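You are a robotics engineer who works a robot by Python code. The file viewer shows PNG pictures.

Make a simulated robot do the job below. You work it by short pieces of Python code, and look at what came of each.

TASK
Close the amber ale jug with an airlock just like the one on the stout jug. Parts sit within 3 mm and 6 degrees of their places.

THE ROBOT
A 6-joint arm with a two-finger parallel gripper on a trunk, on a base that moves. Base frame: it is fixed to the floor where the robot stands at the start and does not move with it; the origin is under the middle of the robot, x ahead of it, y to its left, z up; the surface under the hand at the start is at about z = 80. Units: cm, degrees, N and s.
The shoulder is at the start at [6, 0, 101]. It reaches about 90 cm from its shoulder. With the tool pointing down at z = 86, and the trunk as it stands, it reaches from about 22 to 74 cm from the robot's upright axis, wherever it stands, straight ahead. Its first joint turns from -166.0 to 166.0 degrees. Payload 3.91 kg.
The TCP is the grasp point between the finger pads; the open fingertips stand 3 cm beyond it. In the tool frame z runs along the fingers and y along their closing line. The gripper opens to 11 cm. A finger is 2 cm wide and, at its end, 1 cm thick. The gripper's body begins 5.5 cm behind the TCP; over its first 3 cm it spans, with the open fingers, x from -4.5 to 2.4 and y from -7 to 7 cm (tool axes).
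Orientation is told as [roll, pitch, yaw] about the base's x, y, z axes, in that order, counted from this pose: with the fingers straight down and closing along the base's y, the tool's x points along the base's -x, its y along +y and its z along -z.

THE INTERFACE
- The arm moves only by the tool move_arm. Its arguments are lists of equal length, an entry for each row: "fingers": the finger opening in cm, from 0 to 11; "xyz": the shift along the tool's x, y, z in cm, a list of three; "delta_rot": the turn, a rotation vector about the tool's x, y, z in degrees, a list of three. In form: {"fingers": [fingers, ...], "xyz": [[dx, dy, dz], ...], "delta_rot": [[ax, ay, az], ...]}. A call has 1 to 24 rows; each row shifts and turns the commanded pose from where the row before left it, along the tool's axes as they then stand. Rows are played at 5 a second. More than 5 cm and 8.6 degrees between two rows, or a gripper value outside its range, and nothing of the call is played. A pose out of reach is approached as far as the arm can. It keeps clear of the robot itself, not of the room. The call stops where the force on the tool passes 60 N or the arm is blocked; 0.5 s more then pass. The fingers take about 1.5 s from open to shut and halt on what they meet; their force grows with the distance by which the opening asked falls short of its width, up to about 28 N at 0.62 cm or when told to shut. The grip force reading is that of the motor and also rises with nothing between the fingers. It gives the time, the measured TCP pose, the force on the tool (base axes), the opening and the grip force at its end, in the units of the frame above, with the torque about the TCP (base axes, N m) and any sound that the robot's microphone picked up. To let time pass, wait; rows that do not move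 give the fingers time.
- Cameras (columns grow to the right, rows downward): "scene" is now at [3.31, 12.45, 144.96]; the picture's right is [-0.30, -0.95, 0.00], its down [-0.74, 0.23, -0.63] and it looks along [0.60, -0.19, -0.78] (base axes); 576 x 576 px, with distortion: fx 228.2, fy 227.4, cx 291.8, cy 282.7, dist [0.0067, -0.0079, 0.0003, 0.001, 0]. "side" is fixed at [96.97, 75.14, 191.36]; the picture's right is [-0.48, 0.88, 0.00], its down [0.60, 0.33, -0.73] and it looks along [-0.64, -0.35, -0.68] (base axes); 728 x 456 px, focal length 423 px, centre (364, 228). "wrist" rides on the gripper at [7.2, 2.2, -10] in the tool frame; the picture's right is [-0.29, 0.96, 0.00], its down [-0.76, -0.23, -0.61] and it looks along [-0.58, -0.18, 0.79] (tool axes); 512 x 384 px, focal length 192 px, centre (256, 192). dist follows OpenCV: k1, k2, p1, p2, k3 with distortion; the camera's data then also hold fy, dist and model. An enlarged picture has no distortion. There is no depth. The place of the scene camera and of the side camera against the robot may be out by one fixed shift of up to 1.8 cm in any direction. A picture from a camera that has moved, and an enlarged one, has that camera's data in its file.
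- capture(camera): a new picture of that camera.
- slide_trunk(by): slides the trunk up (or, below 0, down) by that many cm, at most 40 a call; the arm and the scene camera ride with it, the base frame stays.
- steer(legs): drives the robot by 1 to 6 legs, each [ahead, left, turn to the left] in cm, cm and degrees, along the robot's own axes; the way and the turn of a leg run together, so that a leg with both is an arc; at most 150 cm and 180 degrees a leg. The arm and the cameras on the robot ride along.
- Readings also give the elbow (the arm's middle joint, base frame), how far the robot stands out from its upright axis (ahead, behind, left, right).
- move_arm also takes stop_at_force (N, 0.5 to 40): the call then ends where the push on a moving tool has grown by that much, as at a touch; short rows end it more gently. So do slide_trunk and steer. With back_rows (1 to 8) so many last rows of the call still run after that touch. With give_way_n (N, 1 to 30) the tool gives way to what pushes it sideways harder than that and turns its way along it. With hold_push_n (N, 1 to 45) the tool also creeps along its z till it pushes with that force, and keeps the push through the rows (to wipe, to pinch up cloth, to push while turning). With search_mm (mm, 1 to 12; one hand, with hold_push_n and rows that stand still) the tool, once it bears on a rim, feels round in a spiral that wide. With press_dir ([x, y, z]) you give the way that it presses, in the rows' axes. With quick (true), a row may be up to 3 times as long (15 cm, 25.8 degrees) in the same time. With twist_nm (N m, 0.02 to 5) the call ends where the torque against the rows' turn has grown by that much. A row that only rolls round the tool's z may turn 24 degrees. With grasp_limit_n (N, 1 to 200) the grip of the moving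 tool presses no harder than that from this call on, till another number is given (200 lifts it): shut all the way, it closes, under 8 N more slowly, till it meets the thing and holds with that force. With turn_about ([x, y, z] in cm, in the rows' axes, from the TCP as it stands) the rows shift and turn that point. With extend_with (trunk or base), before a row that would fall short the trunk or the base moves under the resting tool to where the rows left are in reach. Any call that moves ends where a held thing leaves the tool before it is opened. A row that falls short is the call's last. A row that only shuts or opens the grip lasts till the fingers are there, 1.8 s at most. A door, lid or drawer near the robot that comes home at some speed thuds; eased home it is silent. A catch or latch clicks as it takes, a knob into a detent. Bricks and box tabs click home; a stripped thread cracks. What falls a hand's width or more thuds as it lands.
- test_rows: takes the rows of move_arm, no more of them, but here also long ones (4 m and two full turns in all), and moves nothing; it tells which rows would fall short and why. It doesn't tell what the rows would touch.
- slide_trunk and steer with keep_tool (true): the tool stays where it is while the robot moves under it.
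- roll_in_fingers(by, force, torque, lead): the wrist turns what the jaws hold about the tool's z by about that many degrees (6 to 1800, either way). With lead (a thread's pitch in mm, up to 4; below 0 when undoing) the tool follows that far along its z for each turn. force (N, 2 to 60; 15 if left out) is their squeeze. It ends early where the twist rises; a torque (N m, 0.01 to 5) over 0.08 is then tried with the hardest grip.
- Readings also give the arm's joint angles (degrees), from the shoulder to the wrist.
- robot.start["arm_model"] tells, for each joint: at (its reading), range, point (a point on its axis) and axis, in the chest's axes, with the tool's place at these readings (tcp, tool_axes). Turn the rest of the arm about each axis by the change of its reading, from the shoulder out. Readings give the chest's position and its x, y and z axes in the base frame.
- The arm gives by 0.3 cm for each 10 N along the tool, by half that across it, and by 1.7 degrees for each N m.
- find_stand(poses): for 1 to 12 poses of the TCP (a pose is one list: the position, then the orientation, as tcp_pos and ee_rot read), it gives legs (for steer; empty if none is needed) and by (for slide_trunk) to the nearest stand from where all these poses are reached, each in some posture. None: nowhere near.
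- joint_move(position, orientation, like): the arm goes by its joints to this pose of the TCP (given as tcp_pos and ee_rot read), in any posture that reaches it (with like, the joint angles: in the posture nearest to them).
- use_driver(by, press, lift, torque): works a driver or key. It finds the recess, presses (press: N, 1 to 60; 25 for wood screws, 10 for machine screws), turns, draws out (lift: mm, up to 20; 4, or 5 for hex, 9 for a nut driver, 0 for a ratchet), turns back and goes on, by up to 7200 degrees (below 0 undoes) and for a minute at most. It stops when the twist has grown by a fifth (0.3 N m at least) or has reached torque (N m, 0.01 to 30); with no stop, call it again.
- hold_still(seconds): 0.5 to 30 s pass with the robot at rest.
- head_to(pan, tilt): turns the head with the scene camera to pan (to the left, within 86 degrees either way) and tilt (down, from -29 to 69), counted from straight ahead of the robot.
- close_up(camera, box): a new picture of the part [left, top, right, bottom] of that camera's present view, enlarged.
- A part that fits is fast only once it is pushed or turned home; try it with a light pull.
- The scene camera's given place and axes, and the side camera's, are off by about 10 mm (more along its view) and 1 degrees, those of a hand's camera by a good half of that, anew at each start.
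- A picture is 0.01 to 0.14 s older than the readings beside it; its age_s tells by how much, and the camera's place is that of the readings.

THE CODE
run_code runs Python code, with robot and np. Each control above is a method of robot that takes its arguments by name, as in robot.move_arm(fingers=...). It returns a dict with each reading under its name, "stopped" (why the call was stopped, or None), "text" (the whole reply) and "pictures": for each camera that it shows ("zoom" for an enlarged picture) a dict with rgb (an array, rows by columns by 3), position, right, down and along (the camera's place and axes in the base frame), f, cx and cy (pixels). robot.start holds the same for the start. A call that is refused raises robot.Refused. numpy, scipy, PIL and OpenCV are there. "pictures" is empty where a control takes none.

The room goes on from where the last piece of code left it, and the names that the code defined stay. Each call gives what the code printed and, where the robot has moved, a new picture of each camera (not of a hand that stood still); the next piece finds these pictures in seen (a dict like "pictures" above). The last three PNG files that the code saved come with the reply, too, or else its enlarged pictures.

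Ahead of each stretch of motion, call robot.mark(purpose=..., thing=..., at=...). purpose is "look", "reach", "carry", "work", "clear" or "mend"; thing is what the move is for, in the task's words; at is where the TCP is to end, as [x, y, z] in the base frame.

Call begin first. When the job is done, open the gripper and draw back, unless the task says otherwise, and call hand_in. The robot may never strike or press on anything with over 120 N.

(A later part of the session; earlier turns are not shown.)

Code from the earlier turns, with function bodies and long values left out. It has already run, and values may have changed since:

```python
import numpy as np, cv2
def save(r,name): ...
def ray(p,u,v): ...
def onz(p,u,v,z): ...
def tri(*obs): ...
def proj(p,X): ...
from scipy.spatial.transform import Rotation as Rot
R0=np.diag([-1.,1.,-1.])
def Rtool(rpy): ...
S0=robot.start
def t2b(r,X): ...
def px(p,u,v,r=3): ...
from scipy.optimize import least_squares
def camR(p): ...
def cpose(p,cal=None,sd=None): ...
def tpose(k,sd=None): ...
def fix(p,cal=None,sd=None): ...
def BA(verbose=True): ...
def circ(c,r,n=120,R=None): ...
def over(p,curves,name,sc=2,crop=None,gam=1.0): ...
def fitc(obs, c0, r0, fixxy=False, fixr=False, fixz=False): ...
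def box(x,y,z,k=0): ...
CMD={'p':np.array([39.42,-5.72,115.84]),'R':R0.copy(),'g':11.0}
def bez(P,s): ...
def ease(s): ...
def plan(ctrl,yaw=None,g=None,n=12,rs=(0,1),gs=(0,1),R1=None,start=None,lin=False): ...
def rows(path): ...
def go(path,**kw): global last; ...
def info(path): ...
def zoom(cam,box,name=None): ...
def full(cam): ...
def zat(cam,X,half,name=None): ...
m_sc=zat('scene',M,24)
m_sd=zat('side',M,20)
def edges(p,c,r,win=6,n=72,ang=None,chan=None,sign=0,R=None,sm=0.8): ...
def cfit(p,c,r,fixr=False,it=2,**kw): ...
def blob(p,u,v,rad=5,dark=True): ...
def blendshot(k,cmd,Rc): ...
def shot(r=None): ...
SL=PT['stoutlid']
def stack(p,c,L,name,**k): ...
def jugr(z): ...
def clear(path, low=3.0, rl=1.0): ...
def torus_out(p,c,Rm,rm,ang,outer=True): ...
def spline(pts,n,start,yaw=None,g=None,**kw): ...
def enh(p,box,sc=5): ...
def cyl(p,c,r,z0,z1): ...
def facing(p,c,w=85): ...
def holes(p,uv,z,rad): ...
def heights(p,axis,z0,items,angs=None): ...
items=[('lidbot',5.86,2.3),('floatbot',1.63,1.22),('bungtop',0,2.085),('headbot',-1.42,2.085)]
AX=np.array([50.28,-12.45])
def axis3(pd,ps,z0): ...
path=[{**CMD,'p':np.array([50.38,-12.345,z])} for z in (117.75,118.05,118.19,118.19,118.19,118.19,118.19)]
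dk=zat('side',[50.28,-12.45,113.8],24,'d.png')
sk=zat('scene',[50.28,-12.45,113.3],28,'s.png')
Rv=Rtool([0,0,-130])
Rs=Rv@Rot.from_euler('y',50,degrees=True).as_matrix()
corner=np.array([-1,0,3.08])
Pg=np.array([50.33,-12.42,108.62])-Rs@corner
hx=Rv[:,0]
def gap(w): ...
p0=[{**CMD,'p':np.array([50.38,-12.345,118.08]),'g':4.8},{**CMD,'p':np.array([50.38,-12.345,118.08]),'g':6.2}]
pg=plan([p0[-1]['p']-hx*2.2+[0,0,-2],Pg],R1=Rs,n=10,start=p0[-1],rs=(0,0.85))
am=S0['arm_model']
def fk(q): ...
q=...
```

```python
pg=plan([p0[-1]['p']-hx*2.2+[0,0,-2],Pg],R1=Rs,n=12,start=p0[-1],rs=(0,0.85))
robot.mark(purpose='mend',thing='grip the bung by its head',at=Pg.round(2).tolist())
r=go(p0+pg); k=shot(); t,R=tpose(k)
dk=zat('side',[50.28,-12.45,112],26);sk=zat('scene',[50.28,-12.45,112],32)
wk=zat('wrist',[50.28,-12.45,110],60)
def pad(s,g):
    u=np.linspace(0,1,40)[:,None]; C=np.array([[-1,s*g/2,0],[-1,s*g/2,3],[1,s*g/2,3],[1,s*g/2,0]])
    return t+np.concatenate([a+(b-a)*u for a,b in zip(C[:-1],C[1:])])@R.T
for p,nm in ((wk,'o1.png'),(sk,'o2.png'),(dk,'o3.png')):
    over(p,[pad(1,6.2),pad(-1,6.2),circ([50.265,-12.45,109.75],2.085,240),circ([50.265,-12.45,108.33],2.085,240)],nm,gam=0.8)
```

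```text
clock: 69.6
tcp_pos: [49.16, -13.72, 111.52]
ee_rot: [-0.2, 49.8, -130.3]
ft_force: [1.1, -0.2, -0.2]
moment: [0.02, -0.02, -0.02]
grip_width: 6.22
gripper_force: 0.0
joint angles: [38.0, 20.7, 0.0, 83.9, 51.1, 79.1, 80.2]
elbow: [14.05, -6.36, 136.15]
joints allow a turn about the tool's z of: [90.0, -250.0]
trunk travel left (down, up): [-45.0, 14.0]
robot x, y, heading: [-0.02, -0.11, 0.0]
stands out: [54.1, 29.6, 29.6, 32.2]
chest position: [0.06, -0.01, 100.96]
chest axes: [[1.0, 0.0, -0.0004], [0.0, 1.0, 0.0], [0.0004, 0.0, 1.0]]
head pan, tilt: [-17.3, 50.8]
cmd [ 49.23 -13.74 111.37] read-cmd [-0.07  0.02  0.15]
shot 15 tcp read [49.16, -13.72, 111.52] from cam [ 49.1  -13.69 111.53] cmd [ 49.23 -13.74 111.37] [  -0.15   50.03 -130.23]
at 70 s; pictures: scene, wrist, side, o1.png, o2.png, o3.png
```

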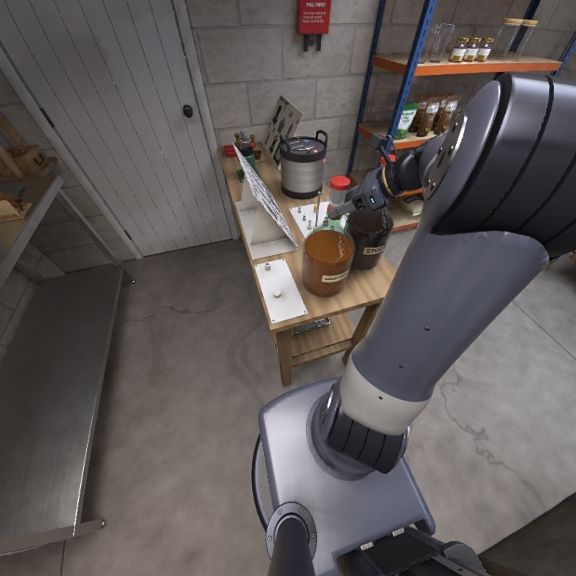

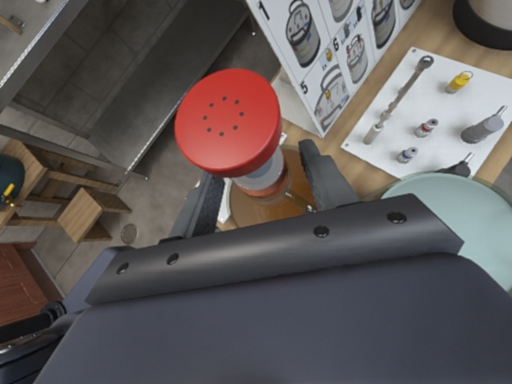

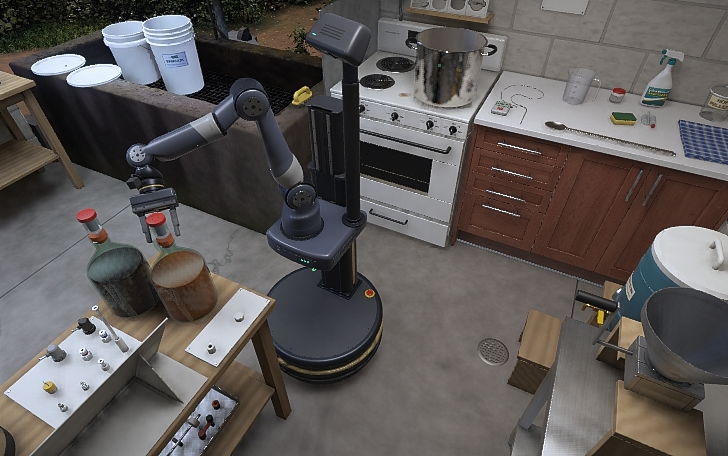

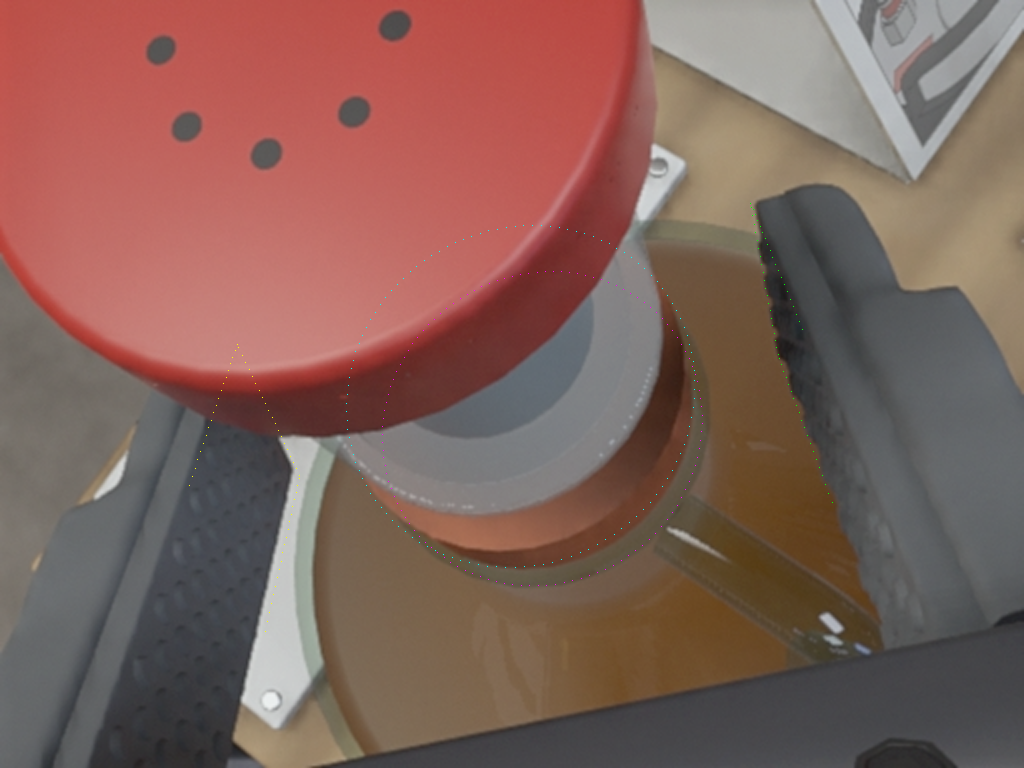

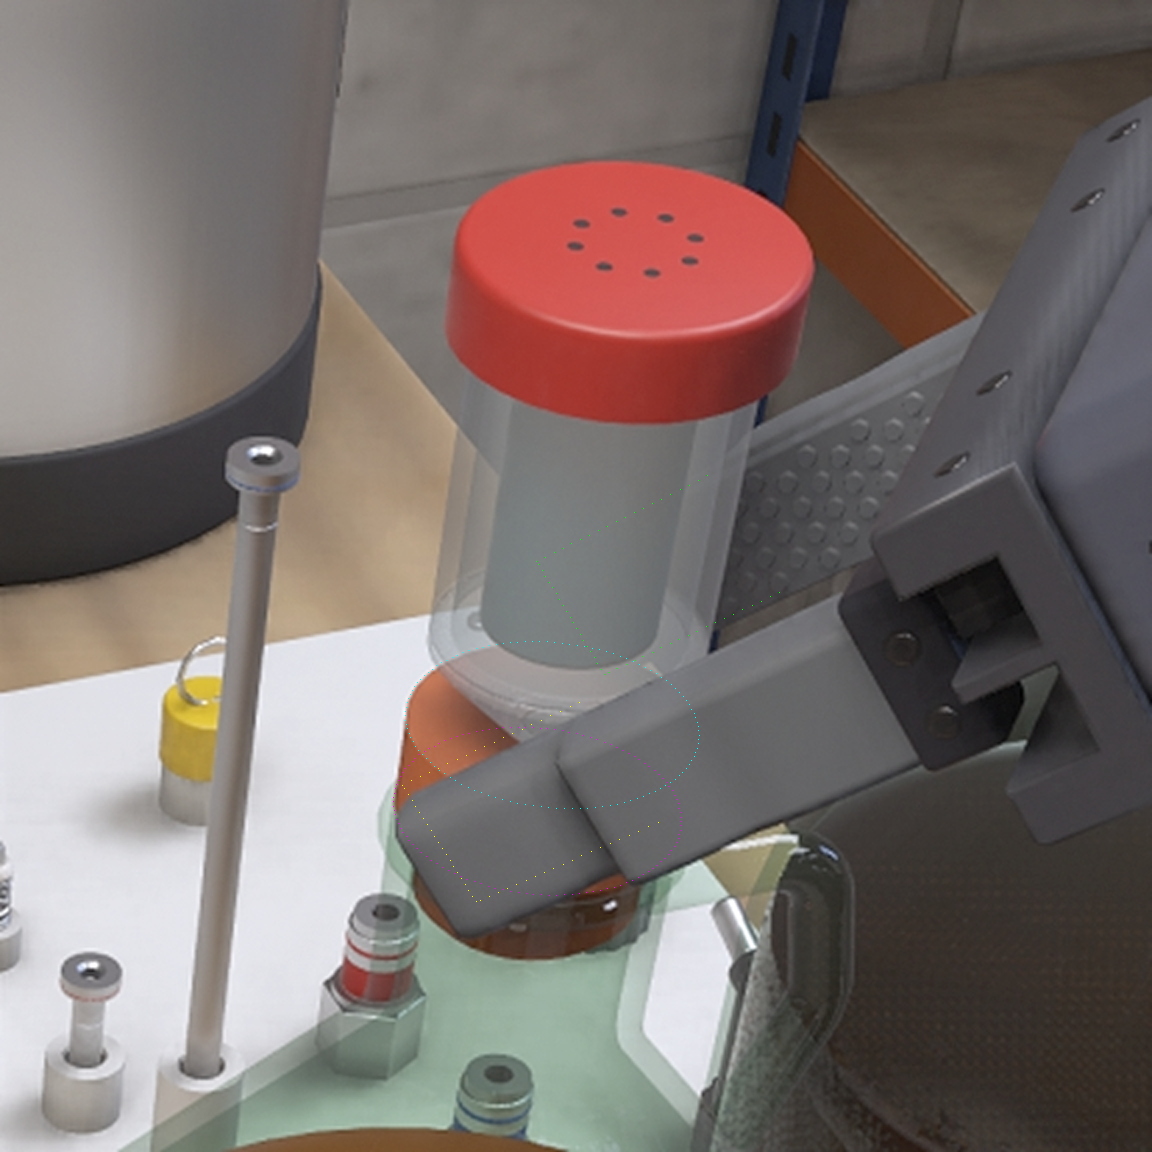

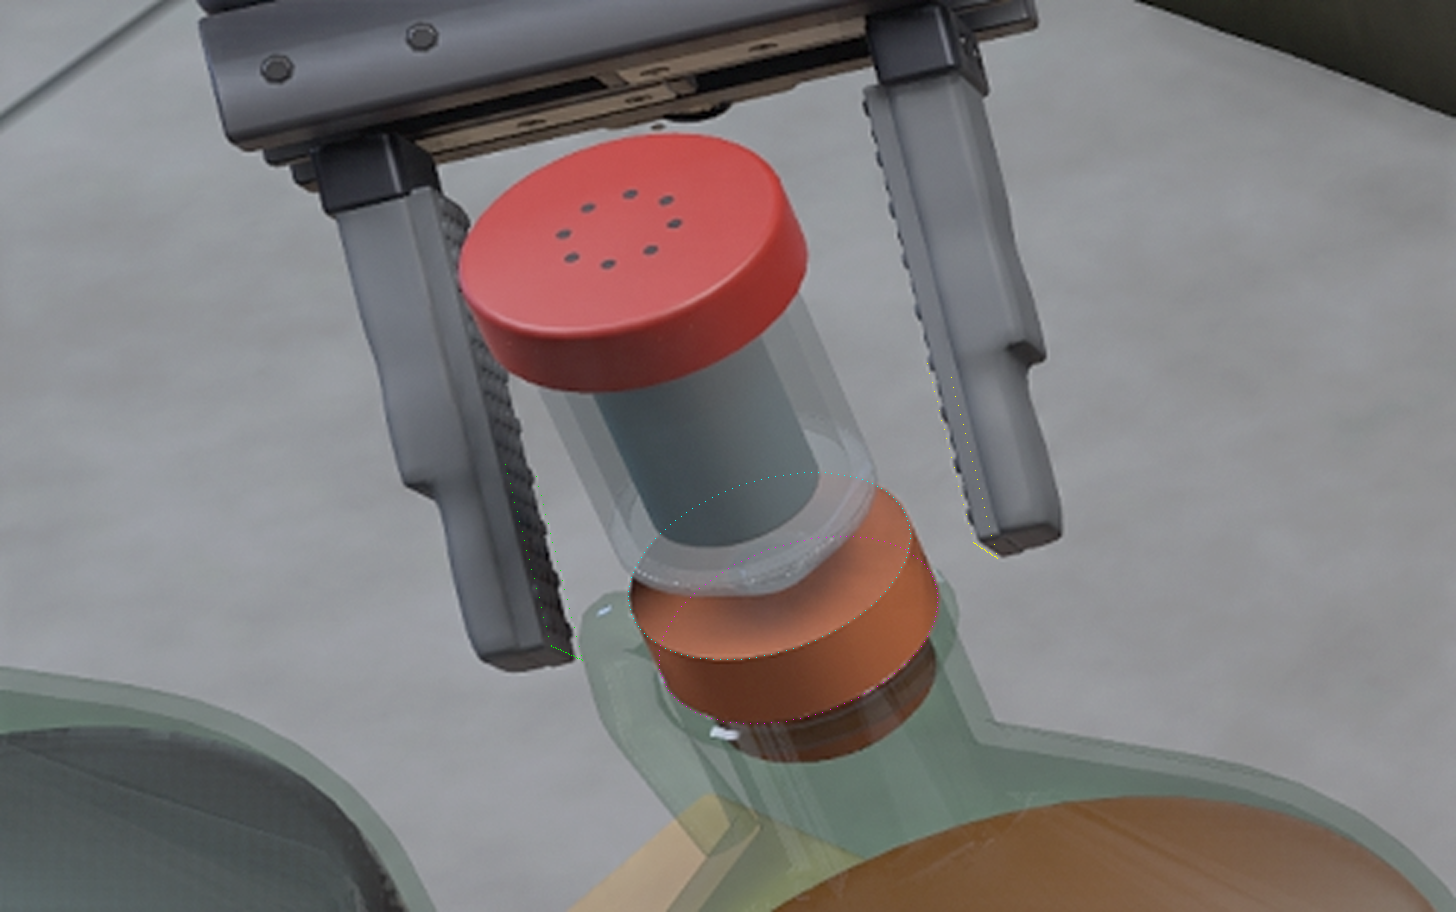

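```python
t,R=tpose(15)
c0=np.array([50.265,-12.45,109.75])
a0=np.degrees(np.arctan2(*(fix(wk)['position']-c0)[[1,0]]))
c,r_,e,E=cfit(wk,c0,2.085,win=10,ang=a0+np.linspace(-45,25,30),fixr=True); print('bung by wrist',c.round(3),e,'tool',(R.T@(c-t)).round(3))
wl=zat('wrist',[50.28,-12.45,116.8],62,'w.png')
print('fixed cams',axis3(dk,sk,109.75))
cd,rd=holes(dk,[(315,97),(333,100),(337,111),(325,125),(304,132),(286,129),(281,117),(294,104)],116.83,6)
cs,rs_=holes(sk,[(309,106),(333,109),(347,119),(345,130),(326,136),(302,133),(287,123),(290,112)],116.83,4)
LTm=tri((fix(dk),*proj(fix(dk),cd)),(fix(sk),*proj(fix(sk),cs))); print('lid top',LTm,'tool',(R.T@(LTm[0]-t)).round(3))
print(proj(fix(wl),LTm[0]))
for s_,uv in ((1,(287,329)),(-1,(500,278))):
    o,d=ray(fix(dk),*uv); X=t+R@[1,s_*3.11,3]; print('tip corner off',s_,(R.T@((o+d*((X-o)@d))-X)).round(2))
```

```text
bung by wrist [ 50.554 -12.465 109.75 ] 0.04208351392835841 tool [-0.113  0.248  2.503]
fixed cams {'lidbot': array([ 50.227, -12.44 , 115.608]), 'floatbot': array([ 50.288, -12.439, 111.358]), 'bungtop': array([ 50.243, -12.451, 109.739])}
lid top (array([ 50.23, -12.44, 116.83]), [0.0, 0.0]) tool [ 5.189 -0.02  -2.192]
[251.76552243 192.37211673]
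tip corner off 1 [-0.1  -0.27  0.27]
tip corner off -1 [-0.1  -0.31  0.31]
at 70 s; pictures: w.png
```

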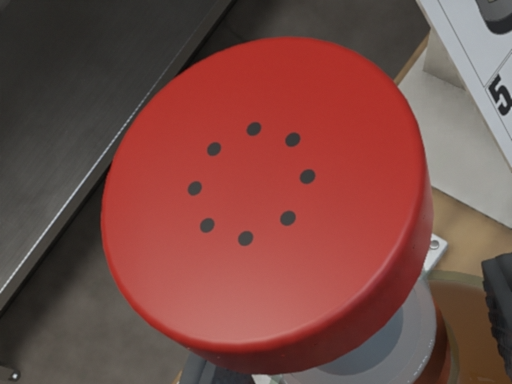

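```python
robot.mark(purpose='mend',thing='press the bung home by its head',at=(Pg-[0,0,0.1]).round(2).tolist())
r=go([{**CMD,'g':3.0}])
P=CMD['p'].copy()
r=go([{**CMD,'p':P-[0,0,d]} for d in (0.12,0.24,0.34,0.44,0.52,0.52)],stop_at_force=14)
dk=zat('side',[50.28,-12.45,112],26,'d.png');sk=zat('scene',[50.28,-12.45,112],32,'s.png')
print('now   ',axis3(dk,sk,109.75))
```

```text
clock: 70.3
tcp_pos: [49.12, -13.69, 111.48]
ee_rot: [-0.3, 49.8, -130.4]
ft_force: [-0.3, 0.0, 0.2]
mean force: [-0.15, -0.16, -0.06]
moment: [0.02, -0.01, 0.03]
grip_width: 3.99
gripper_force: 27.9
joint angles: [38.0, 20.7, 0.0, 84.0, 51.1, 79.1, 80.2]
elbow: [14.05, -6.36, 136.15]
joints allow a turn about the tool's z of: [90.0, -250.0]
trunk travel left (down, up): [-45.0, 14.0]
robot x, y, heading: [-0.02, -0.11, 0.0]
stands out: [53.2, 29.6, 29.6, 32.2]
chest position: [0.06, -0.01, 100.96]
chest axes: [[1.0, 0.0, -0.0004], [0.0, 1.0, 0.0], [0.0004, 0.0, 1.0]]
head pan, tilt: [-17.3, 50.8]
cmd [ 49.23 -13.74 111.37] read-cmd [-0.11  0.05  0.11]
clock: 71.7
tcp_pos: [49.14, -13.71, 111.49]
ee_rot: [-0.2, 50.2, -130.4]
ft_force: [0.4, 1.1, 13.8]
moment: [0.16, 0.09, 0.03]
grip_width: 3.99
gripper_force: 28.0
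joint angles: [38.1, 20.9, 0.0, 83.9, 51.4, 79.1, 79.9]
elbow: [14.39, -6.29, 136.21]
joints allow a turn about the tool's z of: [90.0, -250.0]
trunk travel left (down, up): [-45.0, 14.0]
robot x, y, heading: [-0.02, -0.11, 0.0]
stands out: [53.3, 29.6, 29.6, 32.3]
chest position: [-0.0, -0.02, 100.87]
chest axes: [[1.0, 0.0, 0.0002], [0.0, 1.0, -0.0002], [-0.0002, 0.0002, 1.0]]
head pan, tilt: [-17.3, 50.8]
heard: snap
cmd [ 49.23 -13.74 110.85] read-cmd [-0.09  0.03  0.64]
now    {'lidbot': array([ 50.232, -12.443, 115.624]), 'floatbot': array([ 50.305, -12.44 , 111.377]), 'bungtop': array([ 50.274, -12.44 , 109.777])}
at 72 s; pictures: scene, wrist, side, d.png, s.png
```

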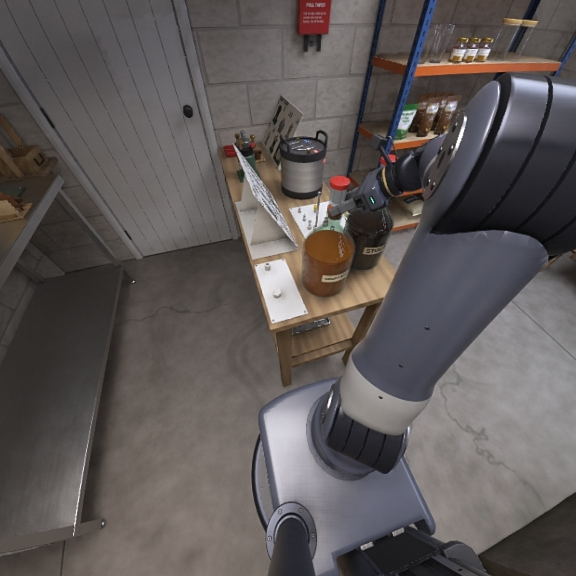

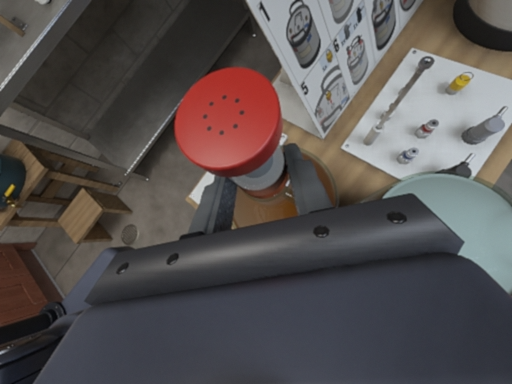

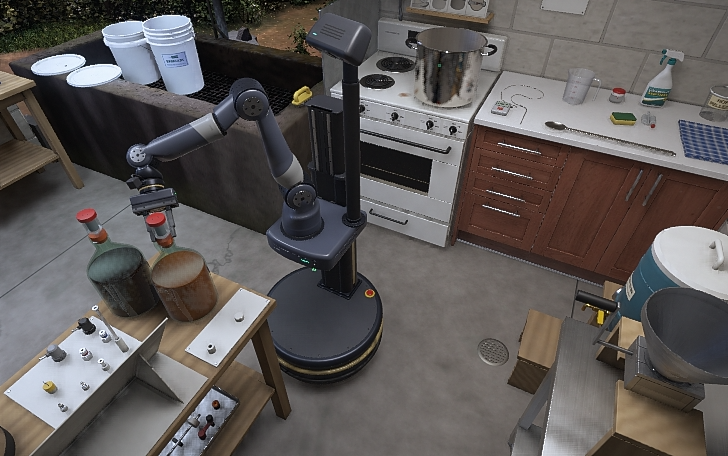

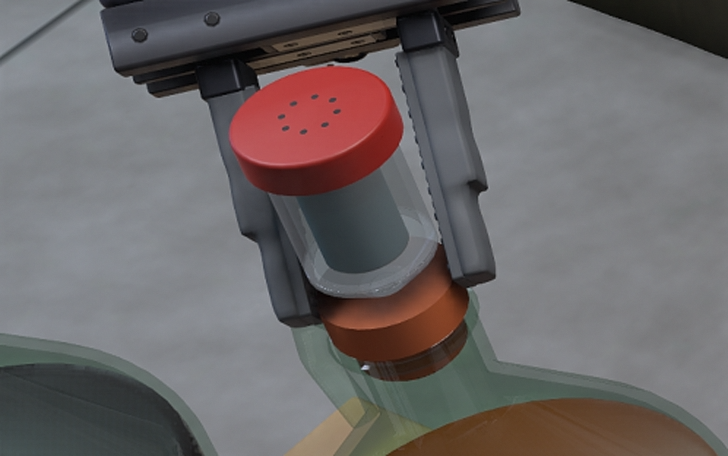

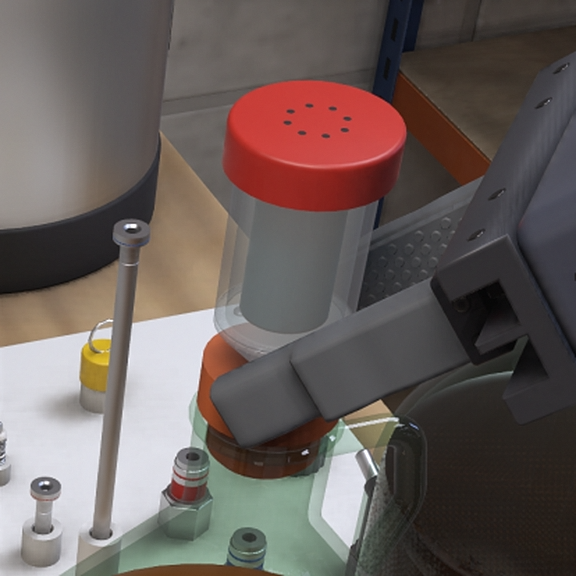

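```python
P=np.array([Pg[0],Pg[1],111.2])
p1=[{**CMD,'p':P},{**CMD,'p':P,'g':4.6},{**CMD,'p':P,'g':6.4}]
Pe=P-Rs[:,2]*12+[0,0,1.5]
p1+=plan([Pe],n=8,start=p1[-1],g=9.0,gs=(0.2,1))
info(p1); print(Pe)
robot.mark(purpose='clear',thing='airlock on the amber ale jug',at=Pe.round(1).tolist())
r=go(p1); k=shot()
dz=zoom('side',[55,195,200,290],'d.png'); sz=zat('scene',[50.28,-12.45,112.5],30,'s.png')
dk=zat('side',[50.28,-12.45,113],22)
print('now   ',axis3(dk,sz,109.75))
print('amber side ',heights(dk,AX,109.75,items))
ds=zat('side',SL-[0,0,3.5],22)
print('stout side ',heights(ds,SL,109.68,items))
dm=zoom('side',[150,270,290,380],'m.png')
```

```text
n 11 max step 2.23 max rot 0.0
[ 43.31772545 -20.77690338 120.41345132]
clock: 75.3
tcp_pos: [43.12, -20.76, 120.5]
ee_rot: [-0.1, 49.7, -129.9]
ft_force: [0.4, -0.6, -0.3]
moment: [-0.01, 0.02, 0.01]
grip_width: 9.04
gripper_force: 0.1
joint angles: [50.3, 18.8, 0.0, 70.6, 49.3, 98.4, 83.8]
elbow: [11.53, -6.62, 136.49]
joints allow a turn about the tool's z of: [80.0, -250.0]
trunk travel left (down, up): [-45.0, 14.0]
robot x, y, heading: [-0.02, -0.11, 0.0]
stands out: [49.3, 29.6, 29.6, 39.3]
chest position: [0.04, -0.05, 100.85]
chest axes: [[1.0, 0.0, -0.0003], [0.0, 1.0, 0.0001], [0.0003, -0.0001, 1.0]]
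head pan, tilt: [-17.3, 50.8]
cmd [ 43.32 -20.78 120.41] read-cmd [-0.2   0.02  0.09]
shot 16 tcp read [43.12, -20.76, 120.5] from cam [ 43.19 -20.71 120.52] cmd [ 43.32 -20.78 120.41] [ 6.000e-02  4.985e+01 -1.299e+02]
now    {'lidbot': array([ 50.242, -12.435, 115.618]), 'floatbot': array([ 50.306, -12.432, 111.371]), 'bungtop': array([ 50.256, -12.442, 109.753])}
amber side  {'lidbot': 115.624, 'floatbot': 111.343, 'bungtop': 109.751, 'headbot': 108.308}
stout side  {'lidbot': 115.533, 'floatbot': 111.3, 'bungtop': 109.666, 'headbot': 108.256}
at 75 s; pictures: scene, wrist, side, d.png, s.png, m.png
```

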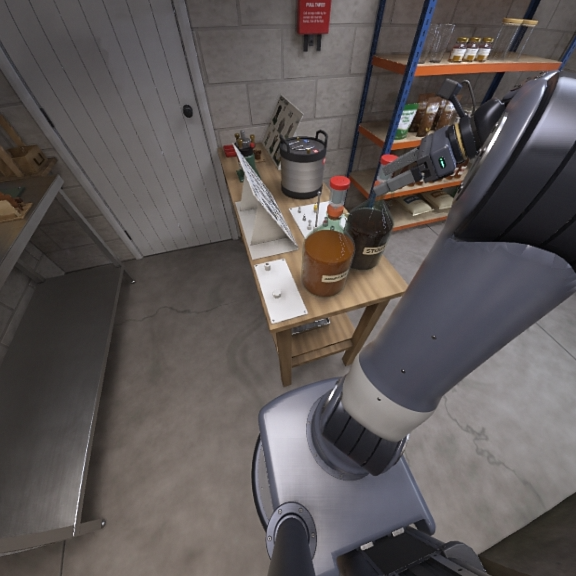

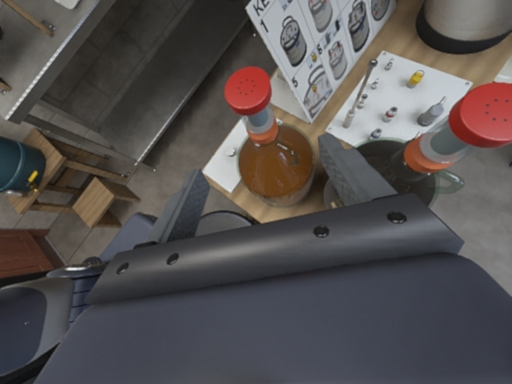

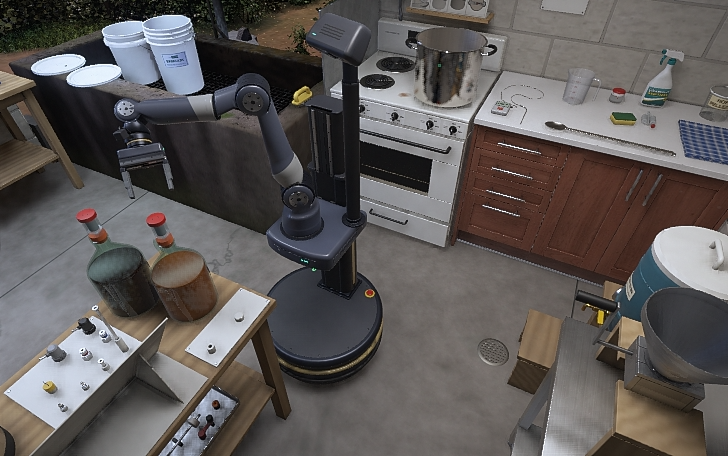

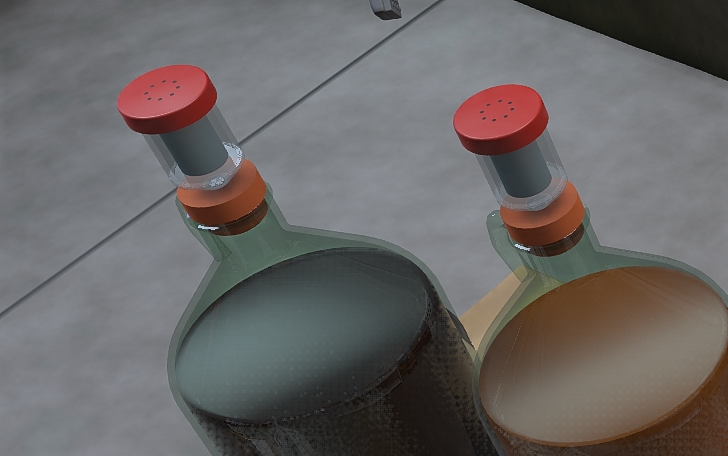

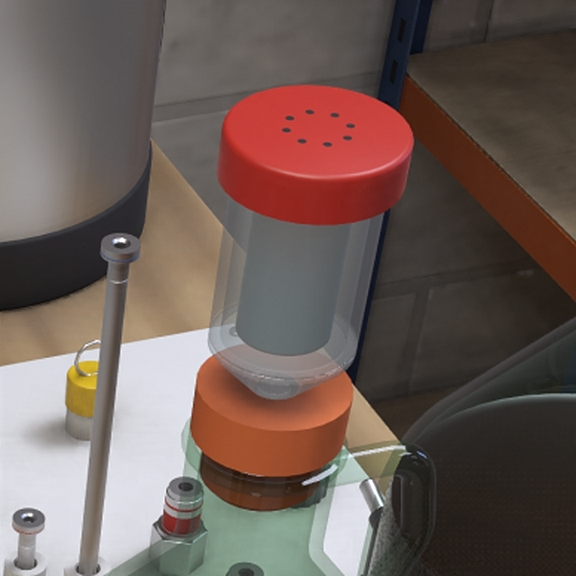

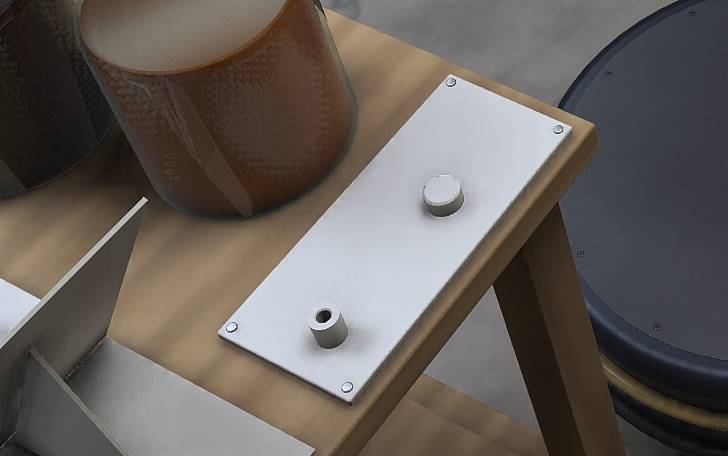

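Request:
hand_in()

```text
Handed in.
```

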